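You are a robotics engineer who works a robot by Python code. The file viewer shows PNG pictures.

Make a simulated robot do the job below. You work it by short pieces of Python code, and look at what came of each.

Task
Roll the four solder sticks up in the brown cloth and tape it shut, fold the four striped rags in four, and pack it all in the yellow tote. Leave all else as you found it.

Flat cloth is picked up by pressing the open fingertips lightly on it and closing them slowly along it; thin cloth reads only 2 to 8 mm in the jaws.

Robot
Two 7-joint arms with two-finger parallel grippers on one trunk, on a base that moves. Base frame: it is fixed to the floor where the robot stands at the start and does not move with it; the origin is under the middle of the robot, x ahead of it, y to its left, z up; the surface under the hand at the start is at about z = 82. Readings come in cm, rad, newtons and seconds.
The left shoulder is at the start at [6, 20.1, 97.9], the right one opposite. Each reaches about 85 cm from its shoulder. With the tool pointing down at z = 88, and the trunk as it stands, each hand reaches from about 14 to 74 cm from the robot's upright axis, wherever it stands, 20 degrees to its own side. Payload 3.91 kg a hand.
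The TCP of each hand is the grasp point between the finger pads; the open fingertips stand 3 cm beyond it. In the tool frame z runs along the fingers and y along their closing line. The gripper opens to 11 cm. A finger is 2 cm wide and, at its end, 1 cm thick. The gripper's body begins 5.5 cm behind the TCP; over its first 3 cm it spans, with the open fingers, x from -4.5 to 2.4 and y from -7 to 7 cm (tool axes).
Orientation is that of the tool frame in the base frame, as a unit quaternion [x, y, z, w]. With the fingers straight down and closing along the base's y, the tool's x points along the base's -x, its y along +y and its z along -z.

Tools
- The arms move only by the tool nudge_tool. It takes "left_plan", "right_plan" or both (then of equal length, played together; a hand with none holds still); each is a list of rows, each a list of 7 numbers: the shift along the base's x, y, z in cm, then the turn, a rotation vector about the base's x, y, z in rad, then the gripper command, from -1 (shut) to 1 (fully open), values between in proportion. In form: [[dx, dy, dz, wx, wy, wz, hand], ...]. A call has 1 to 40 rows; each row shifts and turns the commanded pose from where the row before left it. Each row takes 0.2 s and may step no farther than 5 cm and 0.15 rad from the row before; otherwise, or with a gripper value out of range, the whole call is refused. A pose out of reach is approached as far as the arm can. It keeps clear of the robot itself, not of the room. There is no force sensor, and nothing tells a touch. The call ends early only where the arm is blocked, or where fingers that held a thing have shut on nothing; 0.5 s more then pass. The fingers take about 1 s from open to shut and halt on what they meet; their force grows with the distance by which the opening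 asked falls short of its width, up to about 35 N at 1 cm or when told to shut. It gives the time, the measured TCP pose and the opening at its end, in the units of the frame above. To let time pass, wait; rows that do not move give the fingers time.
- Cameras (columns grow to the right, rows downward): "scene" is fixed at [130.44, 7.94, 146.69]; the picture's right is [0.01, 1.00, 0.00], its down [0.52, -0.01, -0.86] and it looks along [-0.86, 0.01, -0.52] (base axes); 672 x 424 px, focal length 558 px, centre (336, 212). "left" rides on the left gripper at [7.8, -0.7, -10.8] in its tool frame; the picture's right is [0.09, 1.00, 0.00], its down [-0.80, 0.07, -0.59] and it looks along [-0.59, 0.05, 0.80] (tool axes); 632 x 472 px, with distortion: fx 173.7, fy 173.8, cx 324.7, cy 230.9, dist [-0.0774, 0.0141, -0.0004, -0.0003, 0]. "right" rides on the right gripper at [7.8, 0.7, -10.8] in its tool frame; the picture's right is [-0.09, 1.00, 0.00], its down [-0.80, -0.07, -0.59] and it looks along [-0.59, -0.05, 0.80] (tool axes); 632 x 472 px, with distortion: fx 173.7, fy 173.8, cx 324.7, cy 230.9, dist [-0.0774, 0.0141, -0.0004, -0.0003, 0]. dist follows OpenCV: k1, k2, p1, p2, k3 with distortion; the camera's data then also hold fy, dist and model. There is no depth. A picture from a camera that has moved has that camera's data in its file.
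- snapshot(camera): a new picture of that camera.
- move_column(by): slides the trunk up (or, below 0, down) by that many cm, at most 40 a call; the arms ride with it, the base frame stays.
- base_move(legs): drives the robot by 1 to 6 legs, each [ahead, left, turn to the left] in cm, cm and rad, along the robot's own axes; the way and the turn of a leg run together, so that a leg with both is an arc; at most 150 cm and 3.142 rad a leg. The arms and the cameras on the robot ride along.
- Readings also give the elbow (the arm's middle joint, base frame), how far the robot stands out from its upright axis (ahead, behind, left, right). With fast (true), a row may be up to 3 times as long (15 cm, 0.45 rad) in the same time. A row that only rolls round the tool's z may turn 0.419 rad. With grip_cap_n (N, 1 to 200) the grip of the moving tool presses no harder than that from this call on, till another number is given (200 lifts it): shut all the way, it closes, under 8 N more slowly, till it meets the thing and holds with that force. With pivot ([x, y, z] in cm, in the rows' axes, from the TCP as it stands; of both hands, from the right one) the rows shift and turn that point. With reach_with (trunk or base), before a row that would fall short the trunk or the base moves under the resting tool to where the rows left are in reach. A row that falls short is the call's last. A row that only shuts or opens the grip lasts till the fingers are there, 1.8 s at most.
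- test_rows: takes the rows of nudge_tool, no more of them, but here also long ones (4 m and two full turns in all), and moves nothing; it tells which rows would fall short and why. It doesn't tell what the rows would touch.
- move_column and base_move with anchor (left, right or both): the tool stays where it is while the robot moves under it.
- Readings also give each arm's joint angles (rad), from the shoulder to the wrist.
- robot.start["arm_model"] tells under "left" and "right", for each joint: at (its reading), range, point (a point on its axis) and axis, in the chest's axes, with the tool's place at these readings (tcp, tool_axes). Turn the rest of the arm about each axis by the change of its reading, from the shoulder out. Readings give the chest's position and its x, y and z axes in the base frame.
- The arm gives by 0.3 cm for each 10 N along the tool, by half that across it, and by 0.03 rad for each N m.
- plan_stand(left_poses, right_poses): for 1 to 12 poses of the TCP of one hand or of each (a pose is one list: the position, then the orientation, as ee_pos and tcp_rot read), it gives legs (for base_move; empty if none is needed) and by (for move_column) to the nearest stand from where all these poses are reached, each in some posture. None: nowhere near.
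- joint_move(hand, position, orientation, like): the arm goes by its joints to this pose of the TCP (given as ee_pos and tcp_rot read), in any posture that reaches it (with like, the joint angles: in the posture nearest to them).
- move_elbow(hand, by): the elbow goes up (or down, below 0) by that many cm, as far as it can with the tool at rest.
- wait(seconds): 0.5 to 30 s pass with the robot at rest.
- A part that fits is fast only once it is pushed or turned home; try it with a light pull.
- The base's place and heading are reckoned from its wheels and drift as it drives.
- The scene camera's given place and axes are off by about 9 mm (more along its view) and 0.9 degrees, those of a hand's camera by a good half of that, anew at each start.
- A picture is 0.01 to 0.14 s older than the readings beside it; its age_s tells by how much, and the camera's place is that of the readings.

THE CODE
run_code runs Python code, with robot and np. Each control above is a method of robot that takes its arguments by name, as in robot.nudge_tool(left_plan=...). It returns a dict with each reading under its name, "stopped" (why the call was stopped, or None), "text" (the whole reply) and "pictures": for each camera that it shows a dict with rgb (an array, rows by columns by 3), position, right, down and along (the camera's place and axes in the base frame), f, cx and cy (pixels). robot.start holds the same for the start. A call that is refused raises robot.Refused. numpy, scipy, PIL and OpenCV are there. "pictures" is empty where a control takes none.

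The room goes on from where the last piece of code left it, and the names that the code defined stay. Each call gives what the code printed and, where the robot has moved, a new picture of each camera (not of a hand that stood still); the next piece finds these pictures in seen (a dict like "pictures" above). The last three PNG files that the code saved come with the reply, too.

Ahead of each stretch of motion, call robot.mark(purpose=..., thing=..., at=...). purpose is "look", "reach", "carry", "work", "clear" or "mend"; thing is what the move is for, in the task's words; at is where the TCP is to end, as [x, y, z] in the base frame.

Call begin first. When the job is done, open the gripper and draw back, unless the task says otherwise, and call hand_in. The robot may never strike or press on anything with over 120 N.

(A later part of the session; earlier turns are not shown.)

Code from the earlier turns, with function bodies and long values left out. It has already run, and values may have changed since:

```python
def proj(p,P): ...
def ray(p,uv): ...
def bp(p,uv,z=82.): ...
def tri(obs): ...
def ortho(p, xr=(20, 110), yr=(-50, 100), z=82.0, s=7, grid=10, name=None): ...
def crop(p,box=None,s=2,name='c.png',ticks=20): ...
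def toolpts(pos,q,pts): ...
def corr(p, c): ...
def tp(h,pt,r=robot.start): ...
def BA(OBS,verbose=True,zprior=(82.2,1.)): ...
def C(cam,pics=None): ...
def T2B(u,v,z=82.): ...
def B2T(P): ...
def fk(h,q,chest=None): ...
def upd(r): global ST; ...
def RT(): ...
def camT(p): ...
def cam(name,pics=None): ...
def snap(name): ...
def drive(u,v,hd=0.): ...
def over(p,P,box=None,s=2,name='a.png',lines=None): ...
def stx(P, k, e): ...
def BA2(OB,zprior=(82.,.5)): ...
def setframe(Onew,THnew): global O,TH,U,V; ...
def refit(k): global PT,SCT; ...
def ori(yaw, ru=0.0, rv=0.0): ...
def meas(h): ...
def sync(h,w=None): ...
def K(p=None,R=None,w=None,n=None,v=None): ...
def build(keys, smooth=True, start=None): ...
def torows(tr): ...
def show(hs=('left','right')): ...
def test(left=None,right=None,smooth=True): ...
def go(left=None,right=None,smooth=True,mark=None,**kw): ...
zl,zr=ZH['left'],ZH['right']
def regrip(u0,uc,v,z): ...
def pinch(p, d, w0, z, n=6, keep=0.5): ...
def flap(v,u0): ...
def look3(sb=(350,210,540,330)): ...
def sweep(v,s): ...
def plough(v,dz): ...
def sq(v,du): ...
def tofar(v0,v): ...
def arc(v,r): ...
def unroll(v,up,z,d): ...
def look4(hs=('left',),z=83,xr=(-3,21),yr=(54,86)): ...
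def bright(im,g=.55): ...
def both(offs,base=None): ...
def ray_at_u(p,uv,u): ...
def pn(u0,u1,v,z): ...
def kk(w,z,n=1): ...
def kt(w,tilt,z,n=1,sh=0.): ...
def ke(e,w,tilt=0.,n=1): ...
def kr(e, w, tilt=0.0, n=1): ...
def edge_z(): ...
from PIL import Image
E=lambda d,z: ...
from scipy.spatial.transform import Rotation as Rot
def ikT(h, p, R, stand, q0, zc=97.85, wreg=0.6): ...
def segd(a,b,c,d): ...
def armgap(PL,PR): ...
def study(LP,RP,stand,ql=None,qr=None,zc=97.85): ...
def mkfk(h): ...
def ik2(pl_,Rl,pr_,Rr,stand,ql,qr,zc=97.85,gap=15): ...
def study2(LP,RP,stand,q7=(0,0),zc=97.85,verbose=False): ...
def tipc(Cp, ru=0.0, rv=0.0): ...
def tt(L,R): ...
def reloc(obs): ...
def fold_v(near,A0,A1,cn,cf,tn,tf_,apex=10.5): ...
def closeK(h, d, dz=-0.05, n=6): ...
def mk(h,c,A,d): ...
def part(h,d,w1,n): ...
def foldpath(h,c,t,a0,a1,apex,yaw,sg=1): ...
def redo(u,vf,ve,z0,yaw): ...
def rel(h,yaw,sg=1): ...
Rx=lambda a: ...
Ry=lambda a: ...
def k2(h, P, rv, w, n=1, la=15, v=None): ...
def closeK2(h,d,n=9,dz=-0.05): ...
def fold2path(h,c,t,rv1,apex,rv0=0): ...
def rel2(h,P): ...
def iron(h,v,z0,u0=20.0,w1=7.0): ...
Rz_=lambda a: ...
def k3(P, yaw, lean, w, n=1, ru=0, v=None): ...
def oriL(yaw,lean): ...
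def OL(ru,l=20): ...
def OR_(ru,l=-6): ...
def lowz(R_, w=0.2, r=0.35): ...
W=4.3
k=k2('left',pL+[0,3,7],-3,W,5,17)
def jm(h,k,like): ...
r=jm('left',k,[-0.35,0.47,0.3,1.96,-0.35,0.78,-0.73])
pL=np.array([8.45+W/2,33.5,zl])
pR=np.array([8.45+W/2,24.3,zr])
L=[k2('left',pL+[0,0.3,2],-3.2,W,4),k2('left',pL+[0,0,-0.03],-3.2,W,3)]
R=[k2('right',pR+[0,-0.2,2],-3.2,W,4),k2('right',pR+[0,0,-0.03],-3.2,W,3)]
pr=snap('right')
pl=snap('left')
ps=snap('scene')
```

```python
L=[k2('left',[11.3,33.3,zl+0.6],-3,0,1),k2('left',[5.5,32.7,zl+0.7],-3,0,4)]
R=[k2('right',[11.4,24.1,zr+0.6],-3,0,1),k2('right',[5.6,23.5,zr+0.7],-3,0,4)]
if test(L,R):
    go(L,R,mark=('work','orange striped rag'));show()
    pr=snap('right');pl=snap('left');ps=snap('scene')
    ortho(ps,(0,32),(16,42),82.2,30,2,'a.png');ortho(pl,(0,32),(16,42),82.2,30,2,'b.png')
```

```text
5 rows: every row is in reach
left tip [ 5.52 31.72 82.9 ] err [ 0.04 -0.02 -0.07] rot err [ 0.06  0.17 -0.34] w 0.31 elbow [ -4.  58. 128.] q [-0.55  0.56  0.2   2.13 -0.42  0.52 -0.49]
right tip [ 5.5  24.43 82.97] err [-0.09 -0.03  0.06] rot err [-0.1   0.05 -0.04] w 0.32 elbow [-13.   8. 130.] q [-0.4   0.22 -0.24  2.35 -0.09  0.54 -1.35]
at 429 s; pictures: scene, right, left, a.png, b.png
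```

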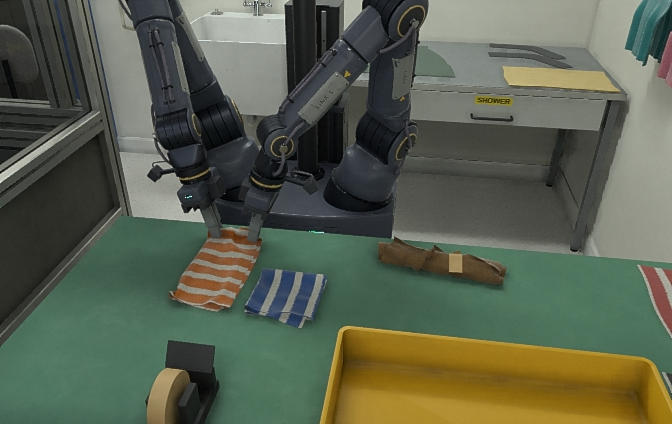

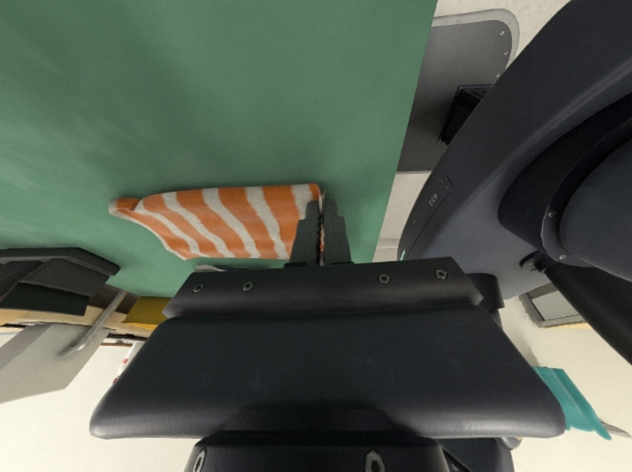

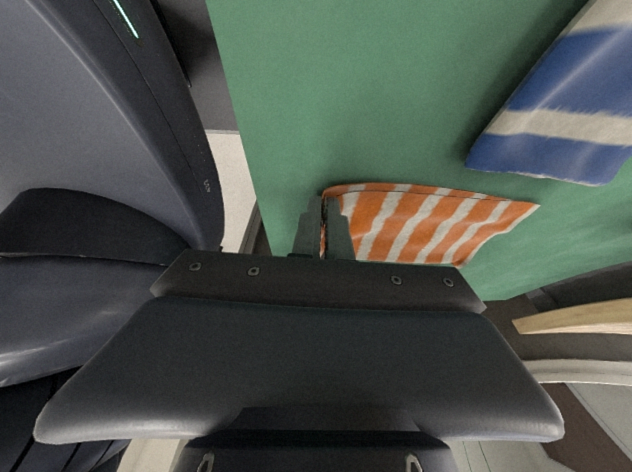

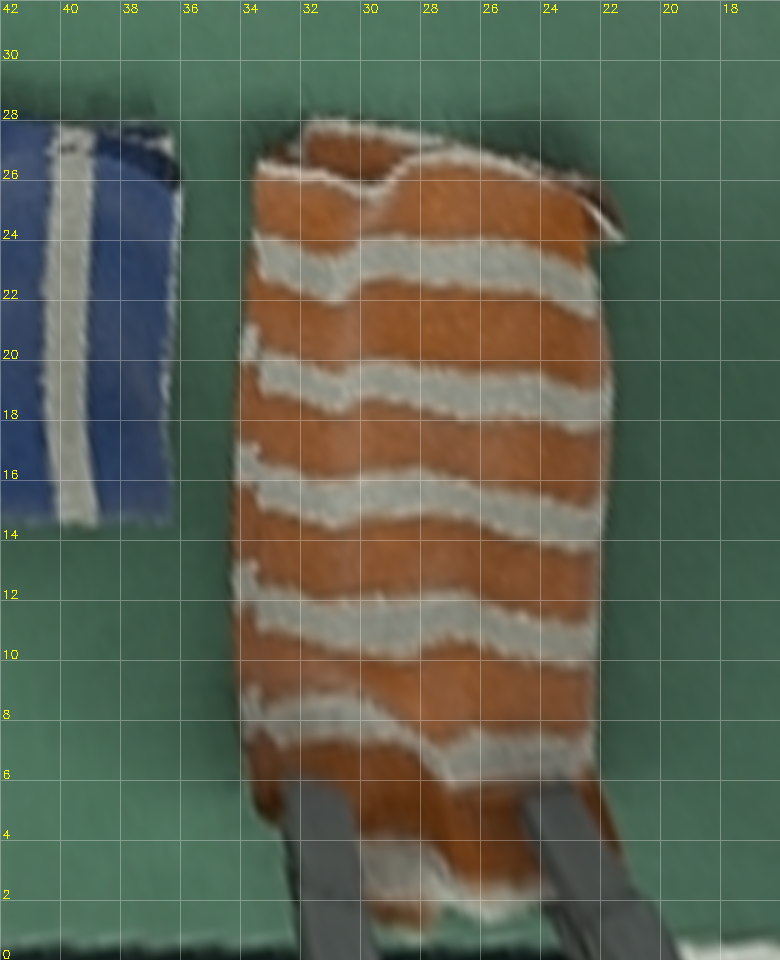

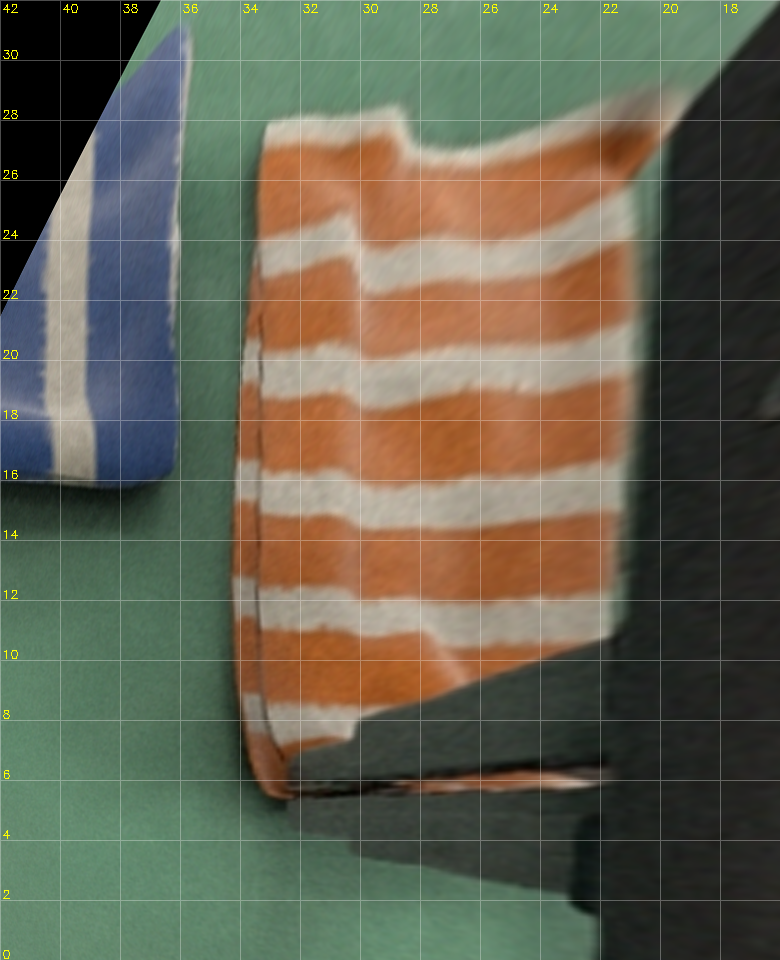

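```python
L=fold2path('left',[5.5,32.7,zl+0.7],[24.1,32.5,zl+1.5],38,8.6,-3)
R=fold2path('right',[5.6,23.5,zr+0.7],[23.3,23.2,zr+1.6],38,8.1,-3)
def rel2(h,P,rv=40):
    P=np.array(P,float)
    return [k2(h,P+[0.1,0,0.35],rv,1.3,2),k2(h,P+[2.0,0,0.45],rv-5,1.6,2),k2(h,P+[4.0,0,1.4],rv-16,1.6,2),k2(h,P+[3.0,0,5.5],6,1.0,3,12)]
L2=rel2('left',[24.1,32.5,zl+1.5],38);R2=rel2('right',[23.3,23.2,zr+1.6],38)
if test(L+L2,R+R2):
    go(L,R,mark=('work','orange striped rag'));show()
    pr=snap('right');pl=snap('left');ps=snap('scene')
    crop(pr,(260,130,440,270),6,'a.png',10);crop(pl,(200,130,380,270),6,'b.png',10)
```

```text
24 rows: every row is in reach
left tip [24.29 31.51 83.71] err [ 0.03 -0.03 -0.02] rot err [-0.22  0.19 -0.17] w 0.31 elbow [ 12.  54. 109.] q [-0.22  1.29  0.3   0.73 -0.07  1.75 -0.95]
right tip [23.41 24.16 83.86] err [-0.05 -0.01  0.1 ] rot err [-0.16  0.15  0.19] w 0.31 elbow [  9.  15. 115.] q [-0.15  1.04 -0.21  1.01  0.15  1.75 -1.41]
at 433 s; pictures: scene, right, left, a.png, b.png
```

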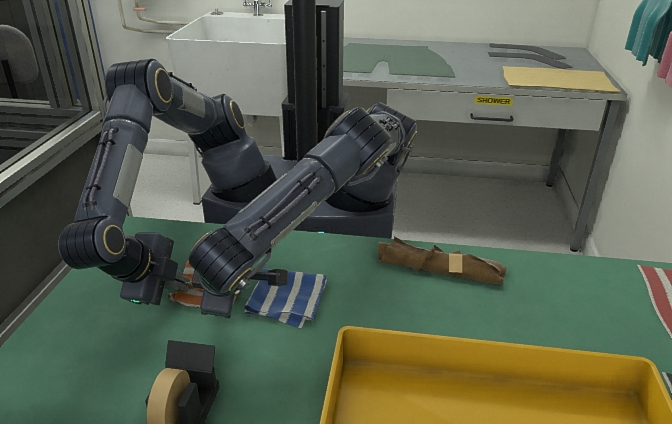

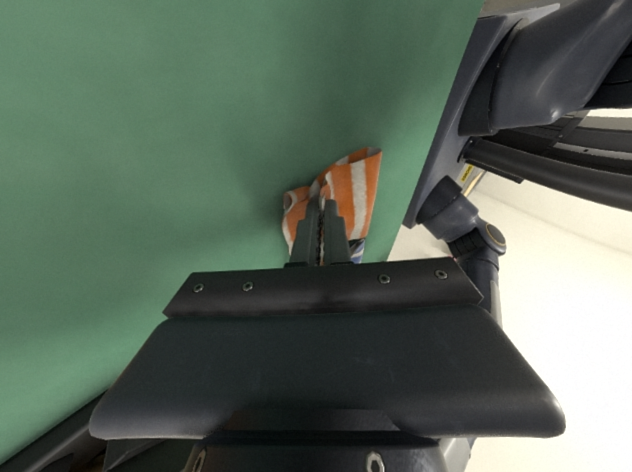

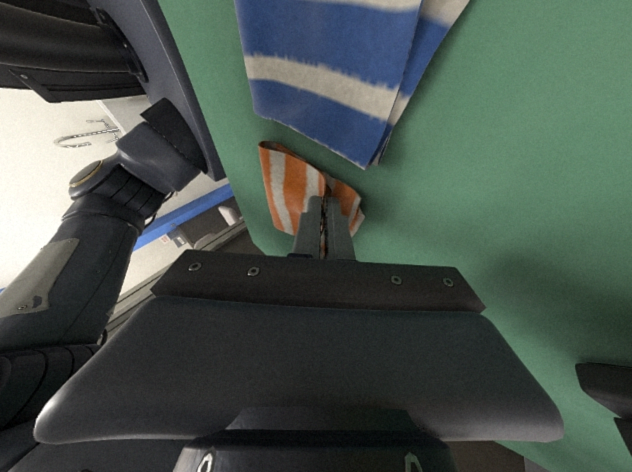

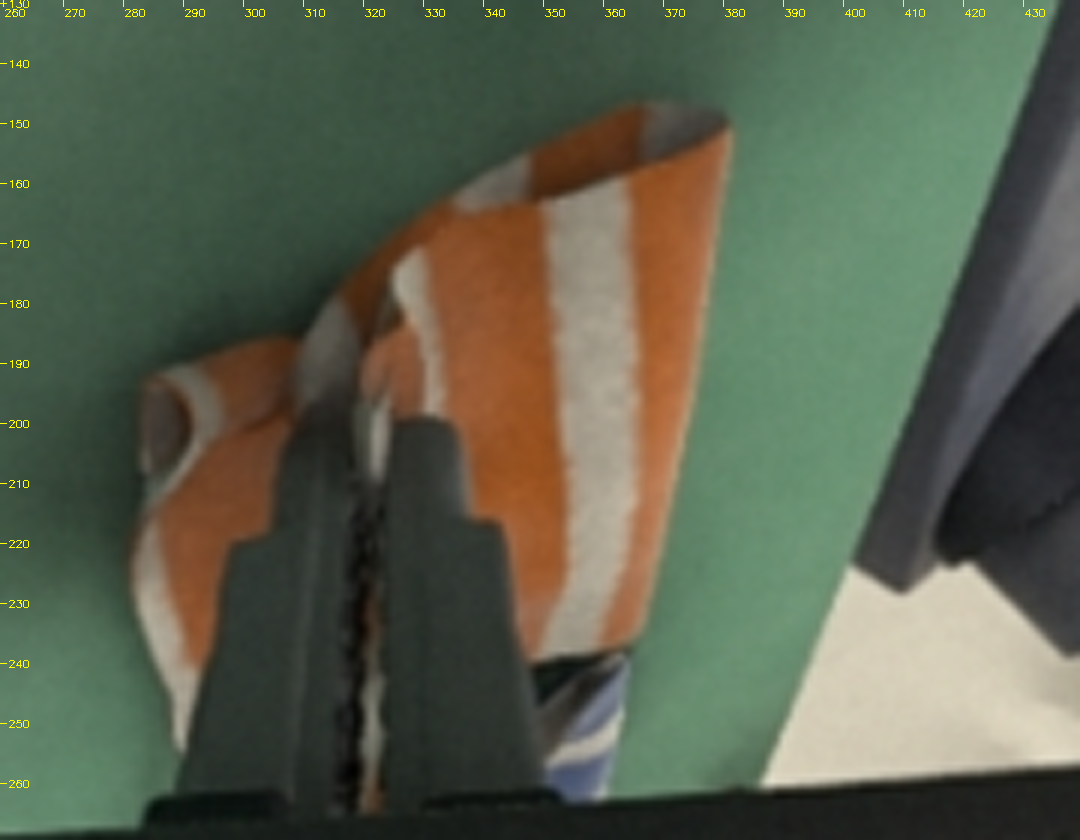

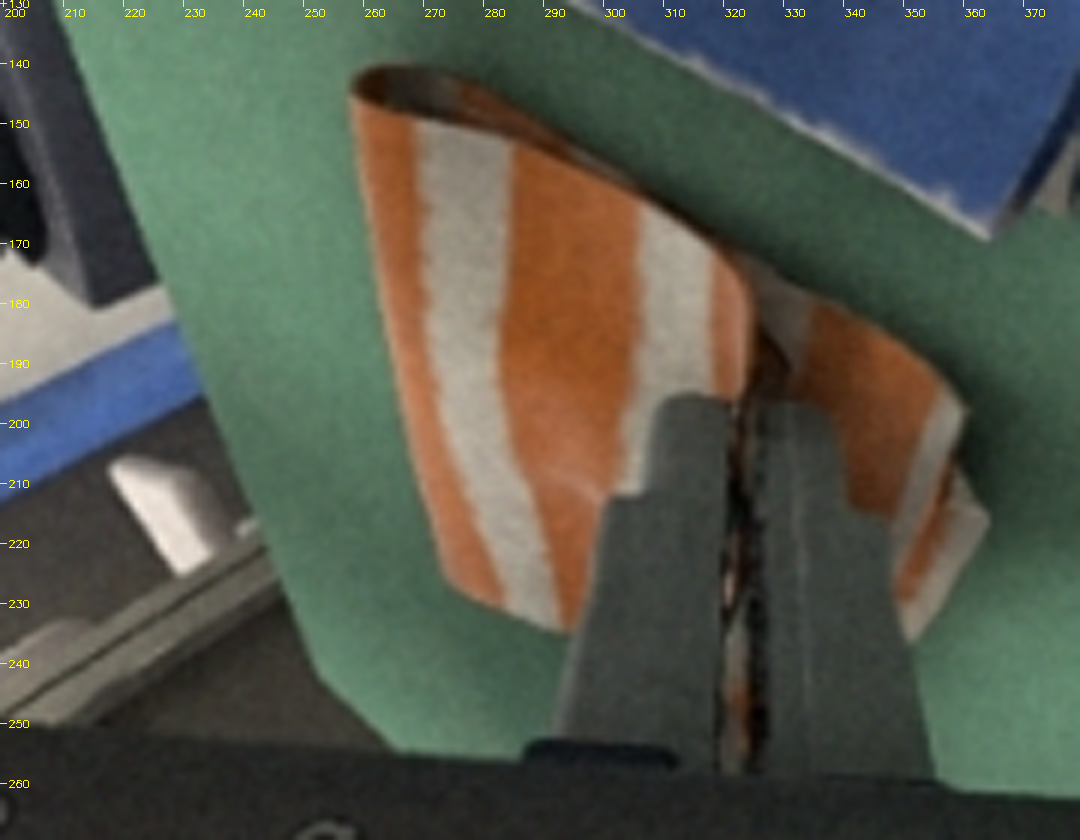

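```python
go(L2,R2,mark=('clear','orange striped rag'));show()
pr=snap('right');pl=snap('left');ps=snap('scene')
ortho(pr,(10,32),(17,39),82.8,36,2,'a.png');ortho(pl,(10,32),(17,39),82.8,36,2,'b.png');crop(ps,(140,230,300,340),7,'c.png',10)
```

```text
left tip [27.12 31.45 89.2 ] err [ 0.   -0.07 -0.02] rot err [ 0.01  0.35 -0.15] w 1.12 elbow [  6.  56. 120.] q [-0.34  0.93  0.24  1.13 -0.27  1.28 -0.94]
right tip [26.29 24.18 89.33] err [-0.03  0.01  0.07] rot err [ 0.08  0.02 -0.31] w 1.31 elbow [  0.  14. 125.] q [-0.32  0.67 -0.26  1.38  0.04  1.22 -1.45]
at 436 s; pictures: scene, right, left, a.png, b.png, c.png
```

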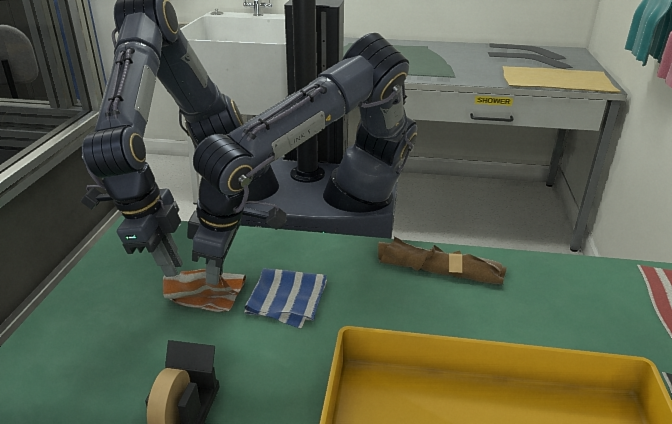

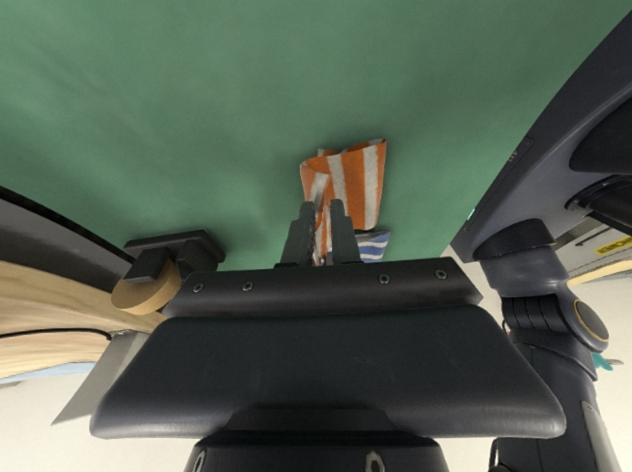

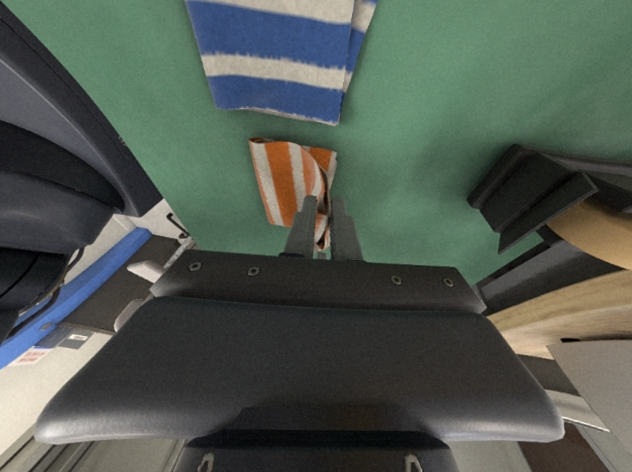

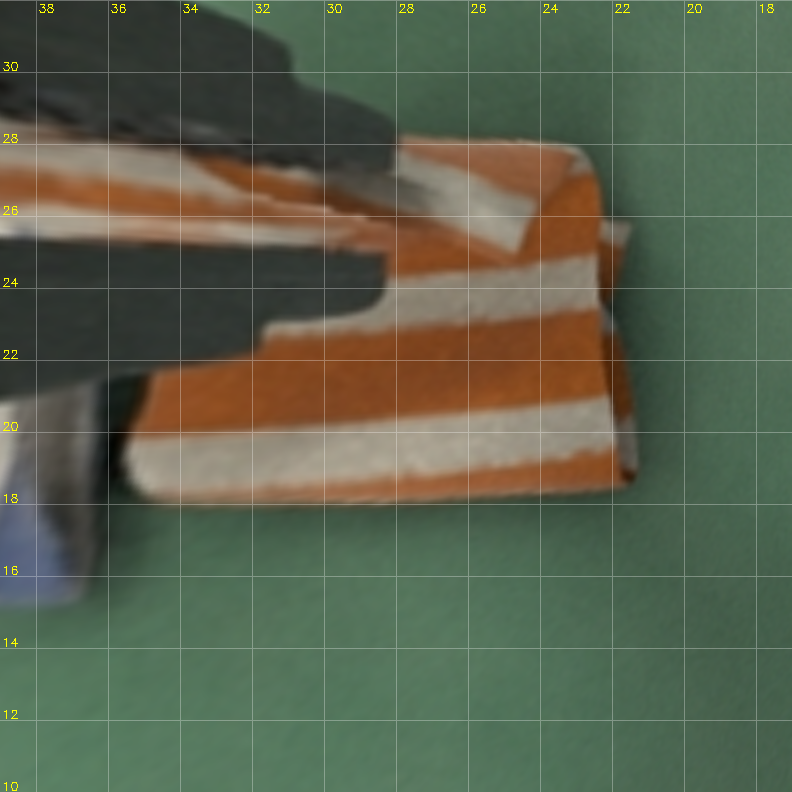

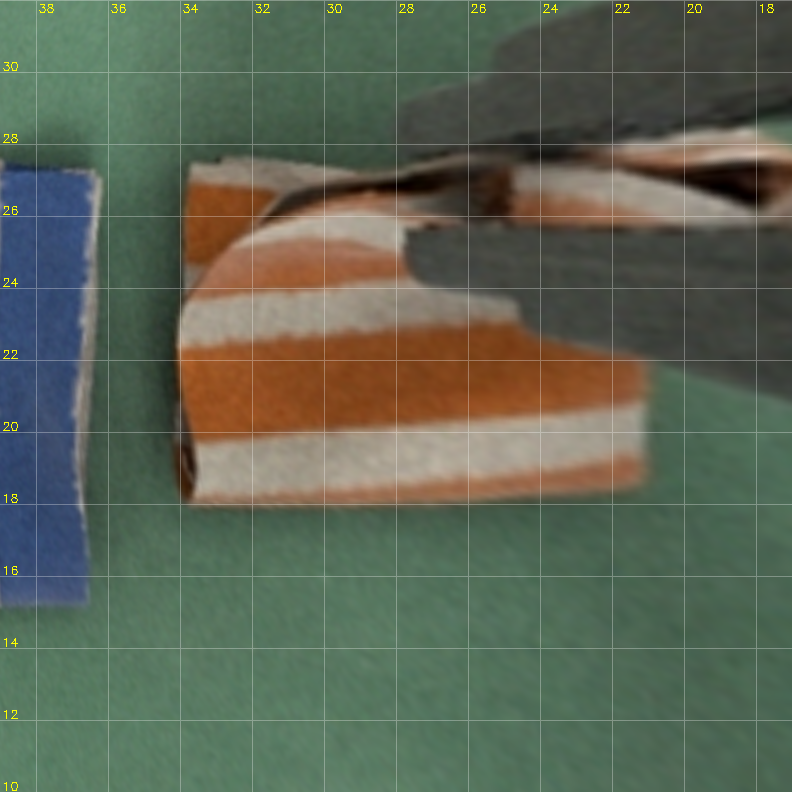

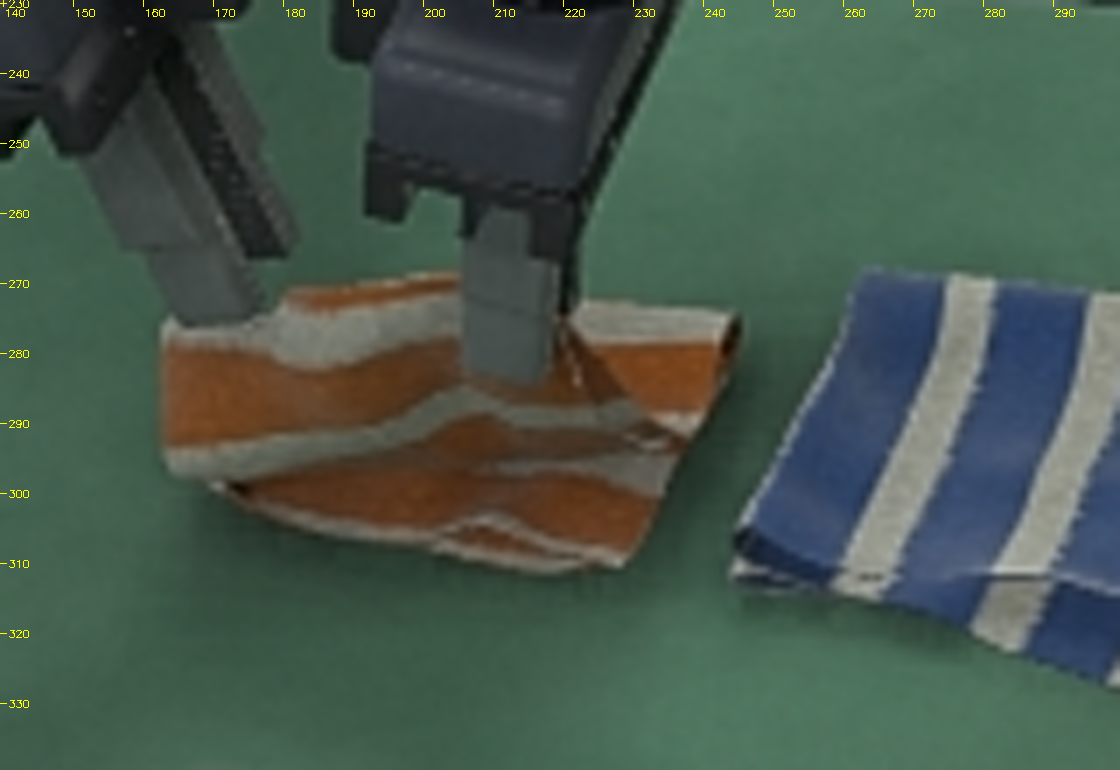

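```python
crop(pr,(280,130,400,270),8,'a.png',10);crop(pl,(240,130,360,270),8,'b.png',10)
a=ps['rgb'][250:315,150:250].astype(float); a=np.clip((a-15)*1.9,0,255).astype(np.uint8)
Image.fromarray(a).resize((1200,780),Image.BICUBIC).save('c.png')
print(proj(ps,meas('left')[0]),proj(ps,meas('right')[0]))
```

```text
[213.54 275.58] [174.34 268.06]
at 436 s; pictures: a.png, b.png, c.png
```

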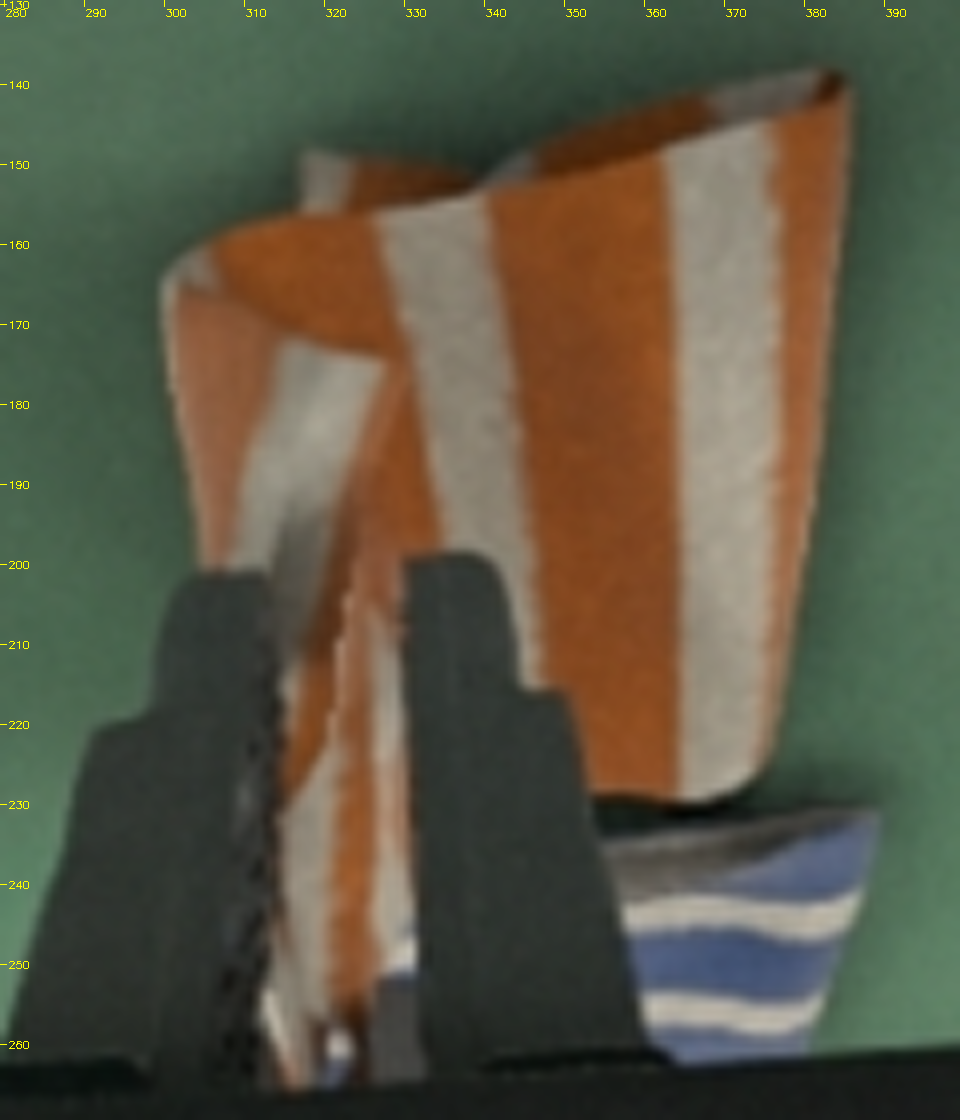

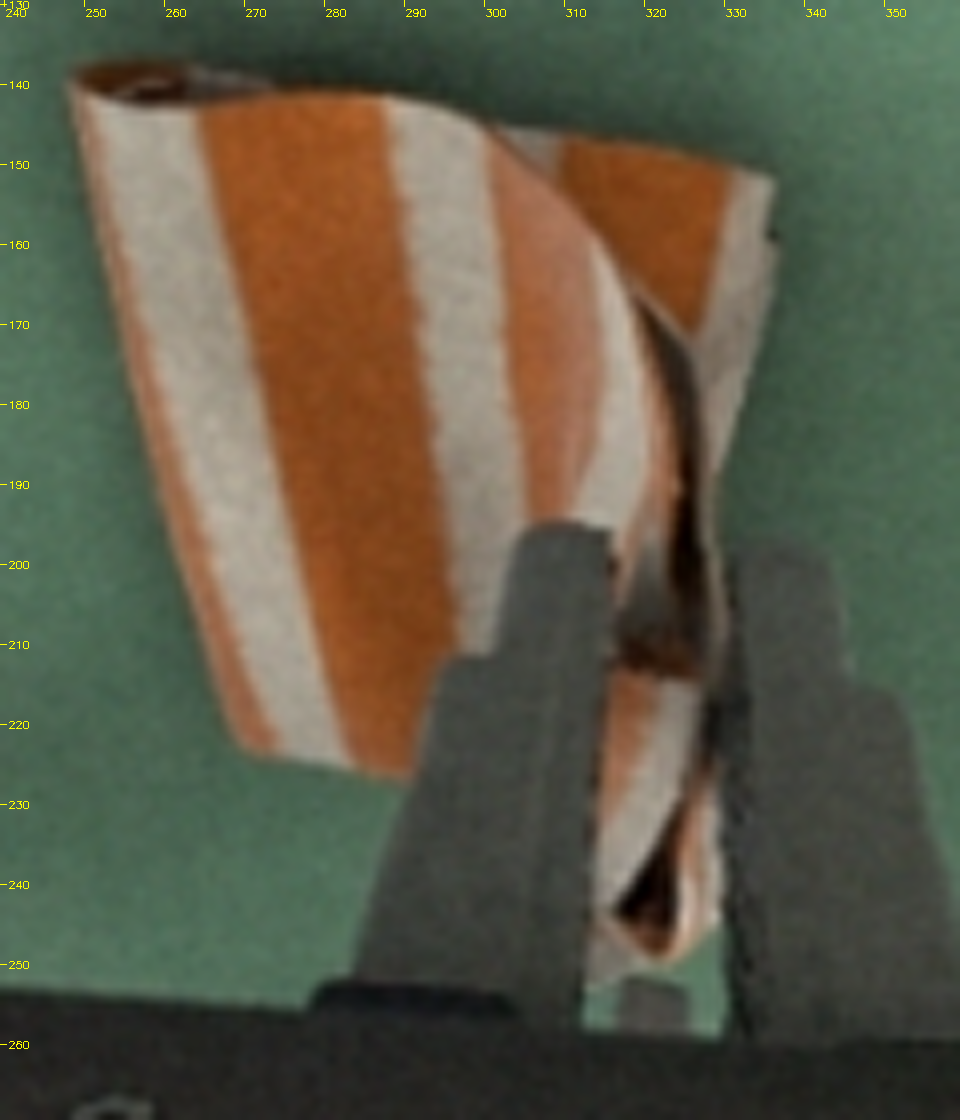

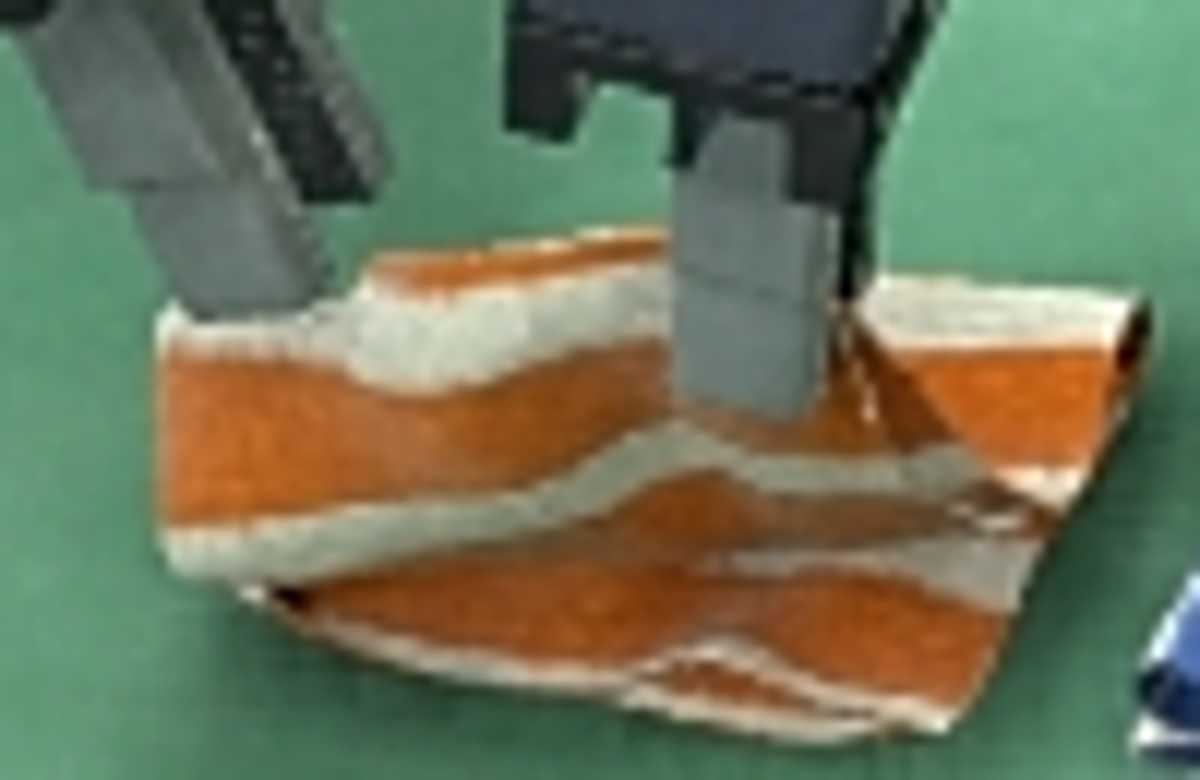

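```python
print('corner',tri([(pr,(327.5,174)),(ps,(163.6,276)),(pl,(322,249))]))
print('corner',tri([(pr,(327.5,174)),(pl,(322,249))]))
print('bend',tri([(pr,(299.5,165)),(ps,(164,297.5))]))
print('w2 top',tri([(pr,(315,172)),(ps,(163.3,279.5))]))
print('edge mid',tri([(pr,(321,215)),(ps,(181,271.5))]))
print('spine',bp(pl,(248,140),82.8),bp(pr,(386,140),82.8),'far',bp(pl,(336,152),82.3),bp(pr,(317,148.5),82.3))
```

```text
corner (array([26.37, 22.05, 87.13]), [array([-11.2,   1.7]), array([0.7, 1.4]), array([-8.4,  1. ])])
corner (array([26.41, 22.16, 86.91]), [array([-11.7,   1.5]), array([-7.8, -0.7])])
bend (array([27.93, 22.28, 84.02]), [array([-0.9, -0.8]), array([ 0.6, -0.4])])
w2 top (array([26.45, 21.88, 86.73]), [array([-0.3, -0.3]), array([ 0.2, -0.1])])
edge mid (array([26.44, 25.32, 88.78]), [array([0.5, 0.4]), array([-0.2,  0.3])])
spine [17.97 33.74 82.8 ] [18.49 21.55 82.8 ] far [27.43 33.49 82.3 ] [25.81 21.69 82.3 ]
at 436 s; pictures: none, as the robot has not moved
```

```python
PL=np.array([27.1,32.5,zl+7.0]);PR=np.array([26.4,23.3,zr+7.1])
L=[k2('left',PL,6,0.0,2,12),k2('left',PL+[0,0,-0.3],6,0,2,12),k2('left',PL+[0,0,-0.6],6,0,3,12)]
R=[k2('right',PR,6,2.9,2,12),k2('right',PR+[0,0,-2.4],6,2.9,2,12),k2('right',PR+[0.1,0,-2.5],6,0,3,12)]
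go(L,R,smooth=False,mark=('mend','orange striped rag','right'))
go([K(None,None,0,1)],[K(None,None,0,1)],smooth=False);show()
pr=snap('right');pl=snap('left');ps=snap('scene')
crop(pr,(280,130,400,270),8,'a.png',10);crop(pl,(240,130,360,270),8,'b.png',10)
```

```text
left tip [27.12 31.44 88.58] err [-0.   -0.08 -0.04] rot err [ 0.09  0.28 -0.14] w 0.31 elbow [  6.  56. 120.] q [-0.34  0.93  0.24  1.14 -0.28  1.26 -0.94]
right tip [26.44 24.2  86.81] err [-0.08 -0.08  0.04] rot err [-0.43  0.29 -0.17] w 0.31 elbow [  1.  14. 124.] q [-0.3   0.71 -0.26  1.4   0.03  1.17 -1.46]
at 438 s; pictures: scene, right, left, a.png, b.png
```

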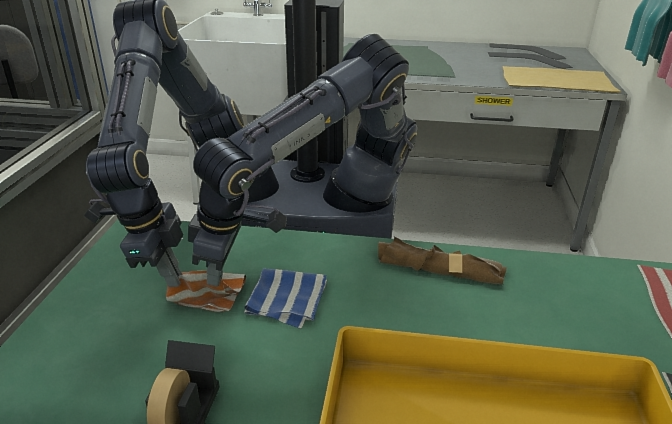

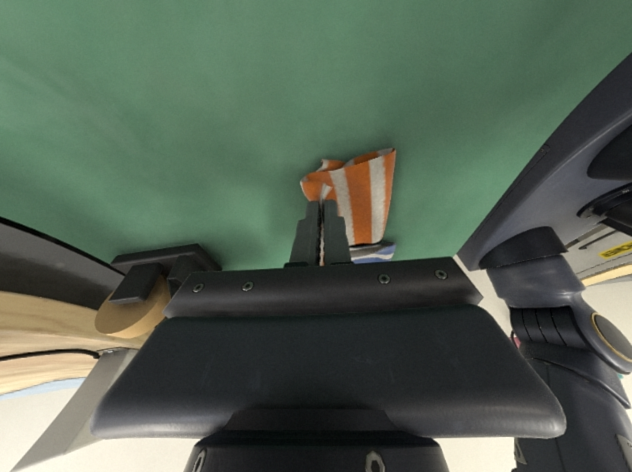

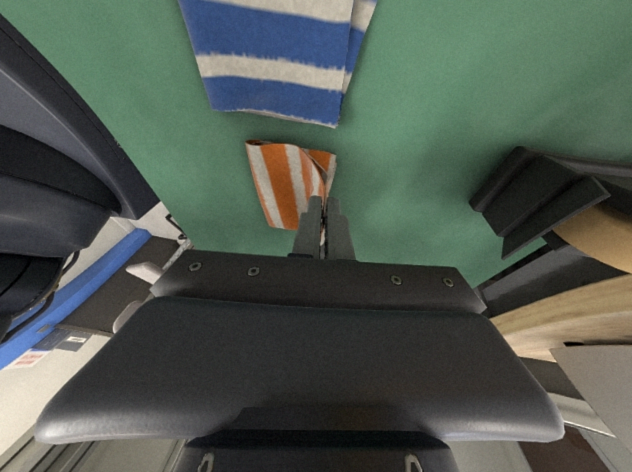

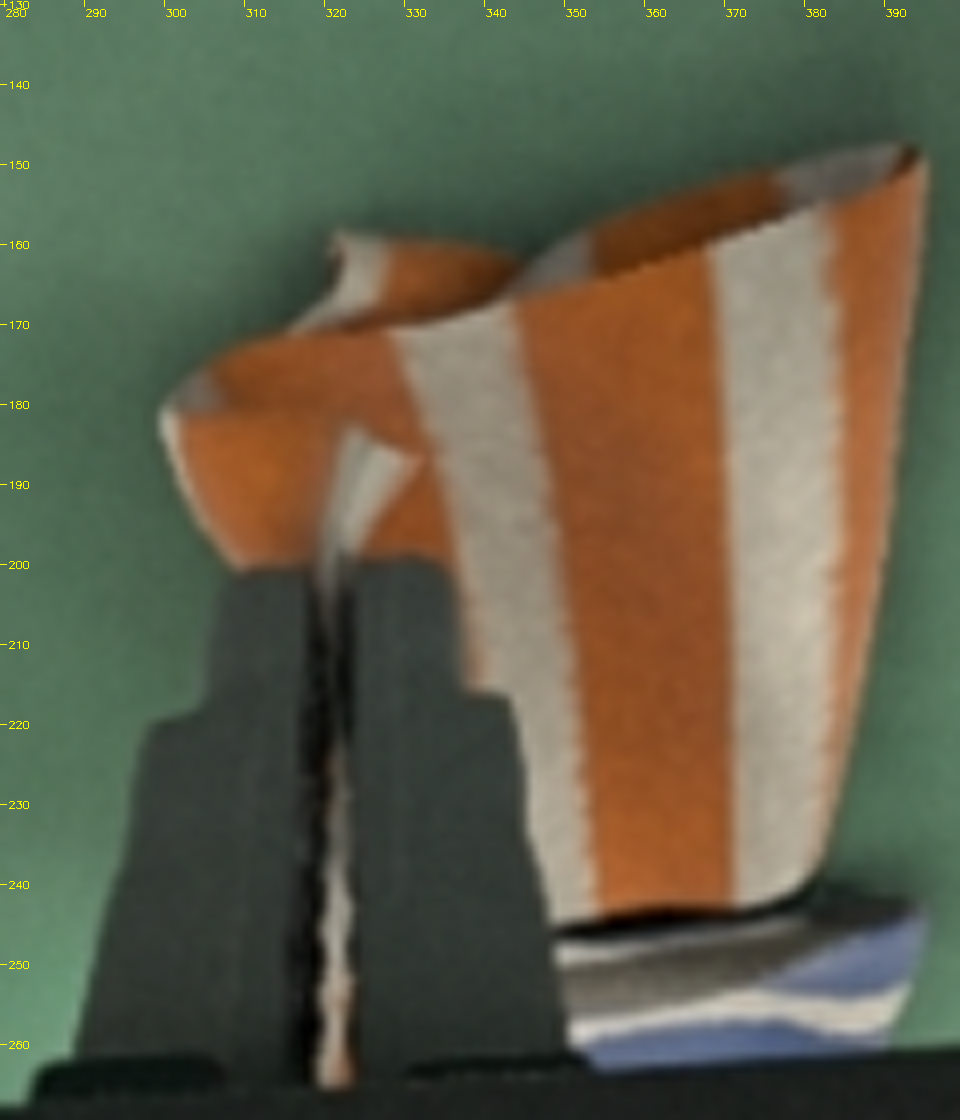

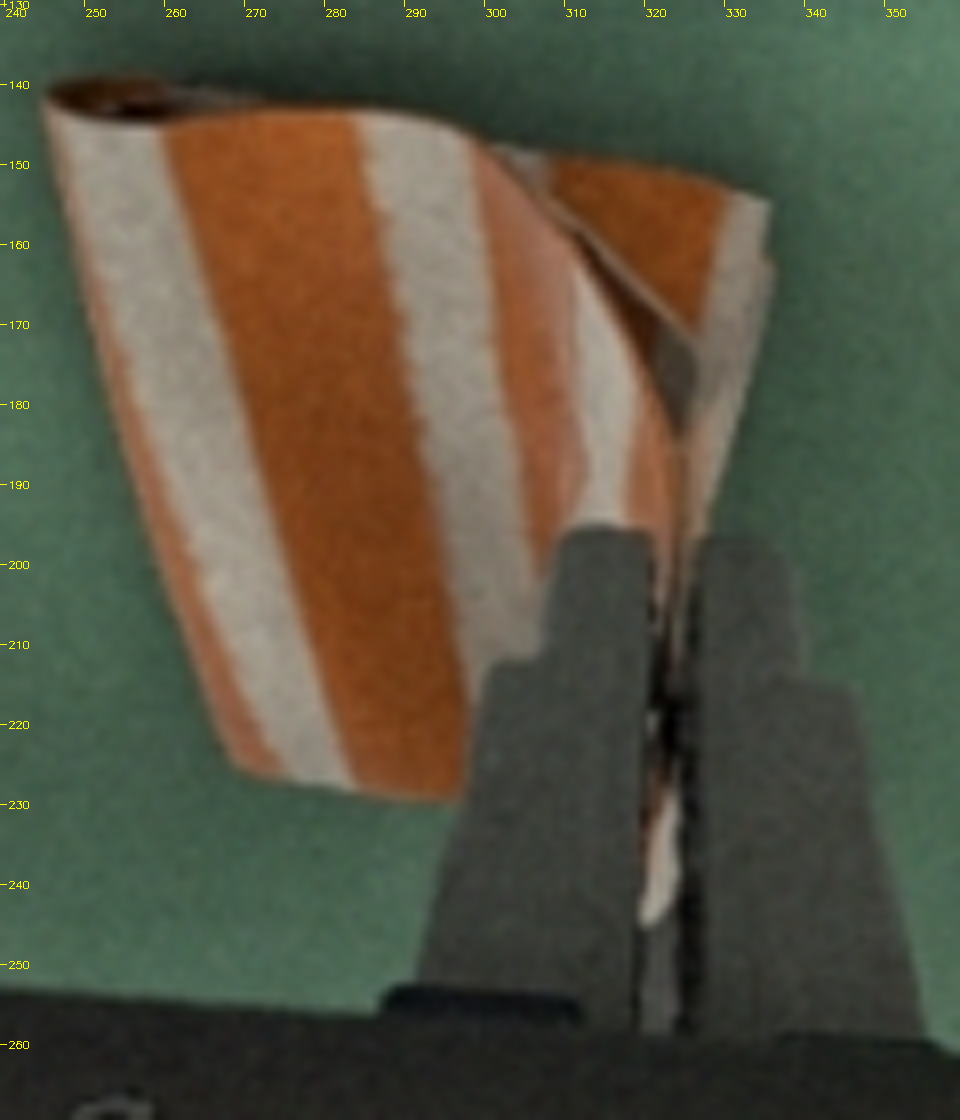

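```python
def back(h,v,z0,ue):
    return [k2(h,[22.5,v,z0+11],4,0,3,13),k2(h,[17.5,v,z0+12.6],0,0,3),k2(h,[12.6,v,z0+9.6],-5,0,3),k2(h,[17.5,v,z0+7.3],16,0,3),k2(h,[ue,v,z0+1.7],32,0,4)]
L=back('left',32.5,zl,24.0);R=back('right',23.3,zr,23.2)
if test(L,R):
    go(L,R,mark=('mend','orange striped rag'));show()
    pr=snap('right');pl=snap('left');ps=snap('scene')
    ortho(pr,(10,32),(17,39),82.8,36,1,'a.png');ortho(pl,(10,32),(17,39),82.8,36,1,'b.png')
```

```text
16 rows: every row is in reach
left tip [24.07 31.47 83.87] err [-0.06 -0.07 -0.07] rot err [-0.08  0.09 -0.13] w 0.31 elbow [ 11.  54. 112.] q [-0.23  1.19  0.28  0.88 -0.09  1.6  -0.97]
right tip [23.28 24.23 83.94] err [-0.06 -0.04  0.06] rot err [-0.14  0.28 -0.11] w 0.31 elbow [  8.  15. 118.] q [-0.18  0.96 -0.24  1.12  0.15  1.62 -1.44]
at 442 s; pictures: scene, right, left, a.png, b.png
```

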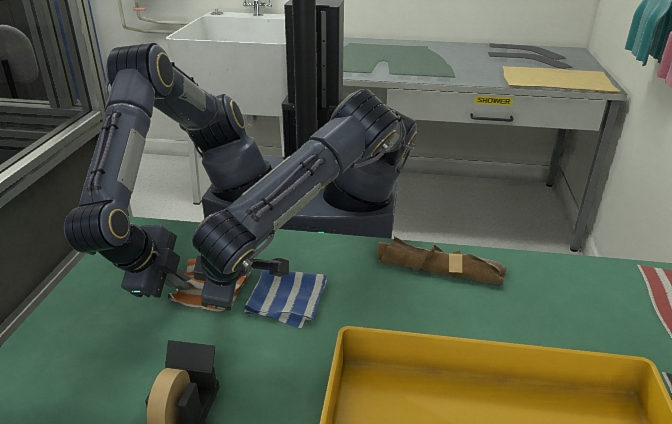

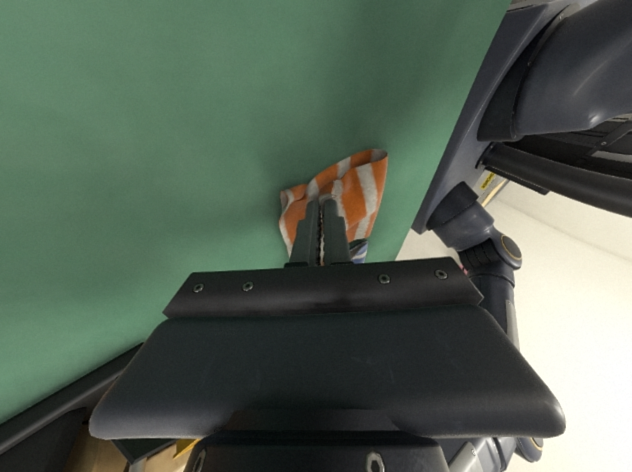

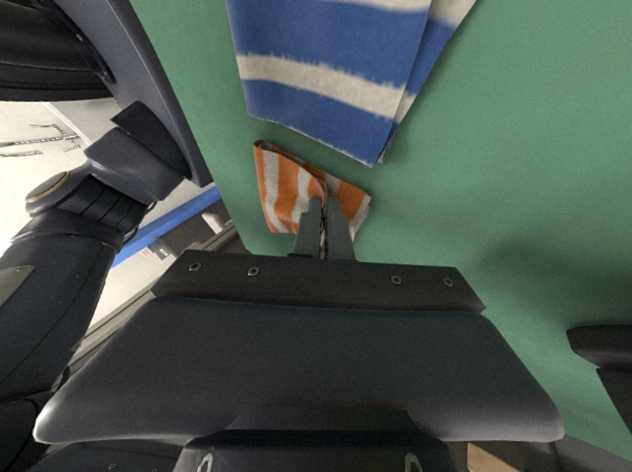

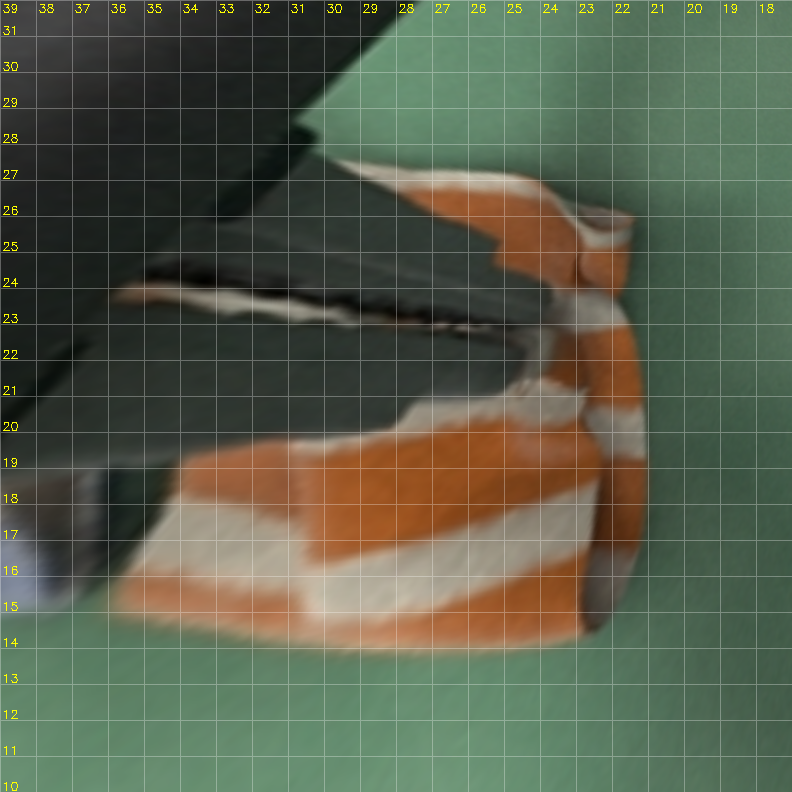

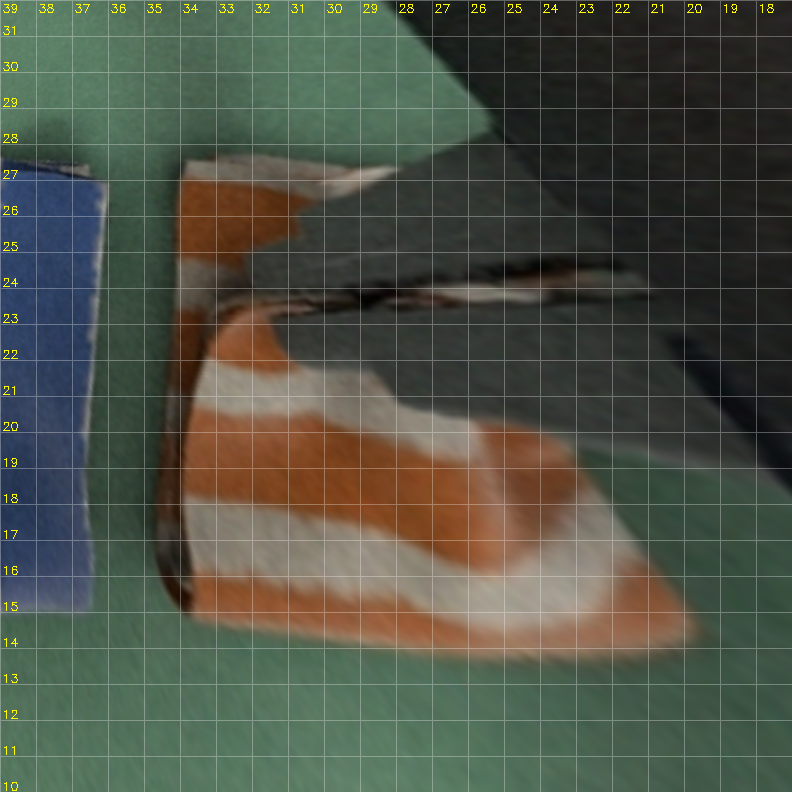

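```python
def rel3(h,P,rv,w=3.2):
    P=np.array(P,float);a=np.radians(rv);d=np.array([-np.cos(a),0,np.sin(a)])
    return [k2(h,P,rv,0,2),k2(h,P+d*(w/2-0.15),rv,w,4),k2(h,P+d*(w/2-0.15)+[2.2,0,0.9],rv-6,w+0.4,2),k2(h,P+[2.0,0,5.5],8,w+0.4,3,13)]
L=rel3('left',[24.8,32.6,zl+1.6],32);R=rel3('right',[23.9,22.6,zr+1.7],32)
if test(L,R):
    go(L,R,mark=('clear','orange striped rag'));show()
    pr=snap('right');pl=snap('left');ps=snap('scene')
    ortho(pr,(10,32),(17,39),82.8,36,2,'a.png');ortho(pl,(10,32),(17,39),82.8,36,2,'b.png');crop(ps,(140,230,300,340),7,'c.png',10)
```

```text
11 rows: every row is in reach
left tip [26.92 31.61 89.28] err [ 0.09 -0.02 -0.06] rot err [ 0.37 -0.06 -0.26] w 3.62 elbow [  6.  56. 120.] q [-0.33  0.93  0.24  1.12 -0.24  1.3  -0.95]
right tip [25.89 23.48 89.4 ] err [-0.04 -0.09  0.02] rot err [-0.08  0.06 -0.28] w 3.56 elbow [  1.  14. 125.] q [-0.31  0.68 -0.28  1.36  0.07  1.26 -1.48]
at 445 s; pictures: scene, right, left, a.png, b.png, c.png
```

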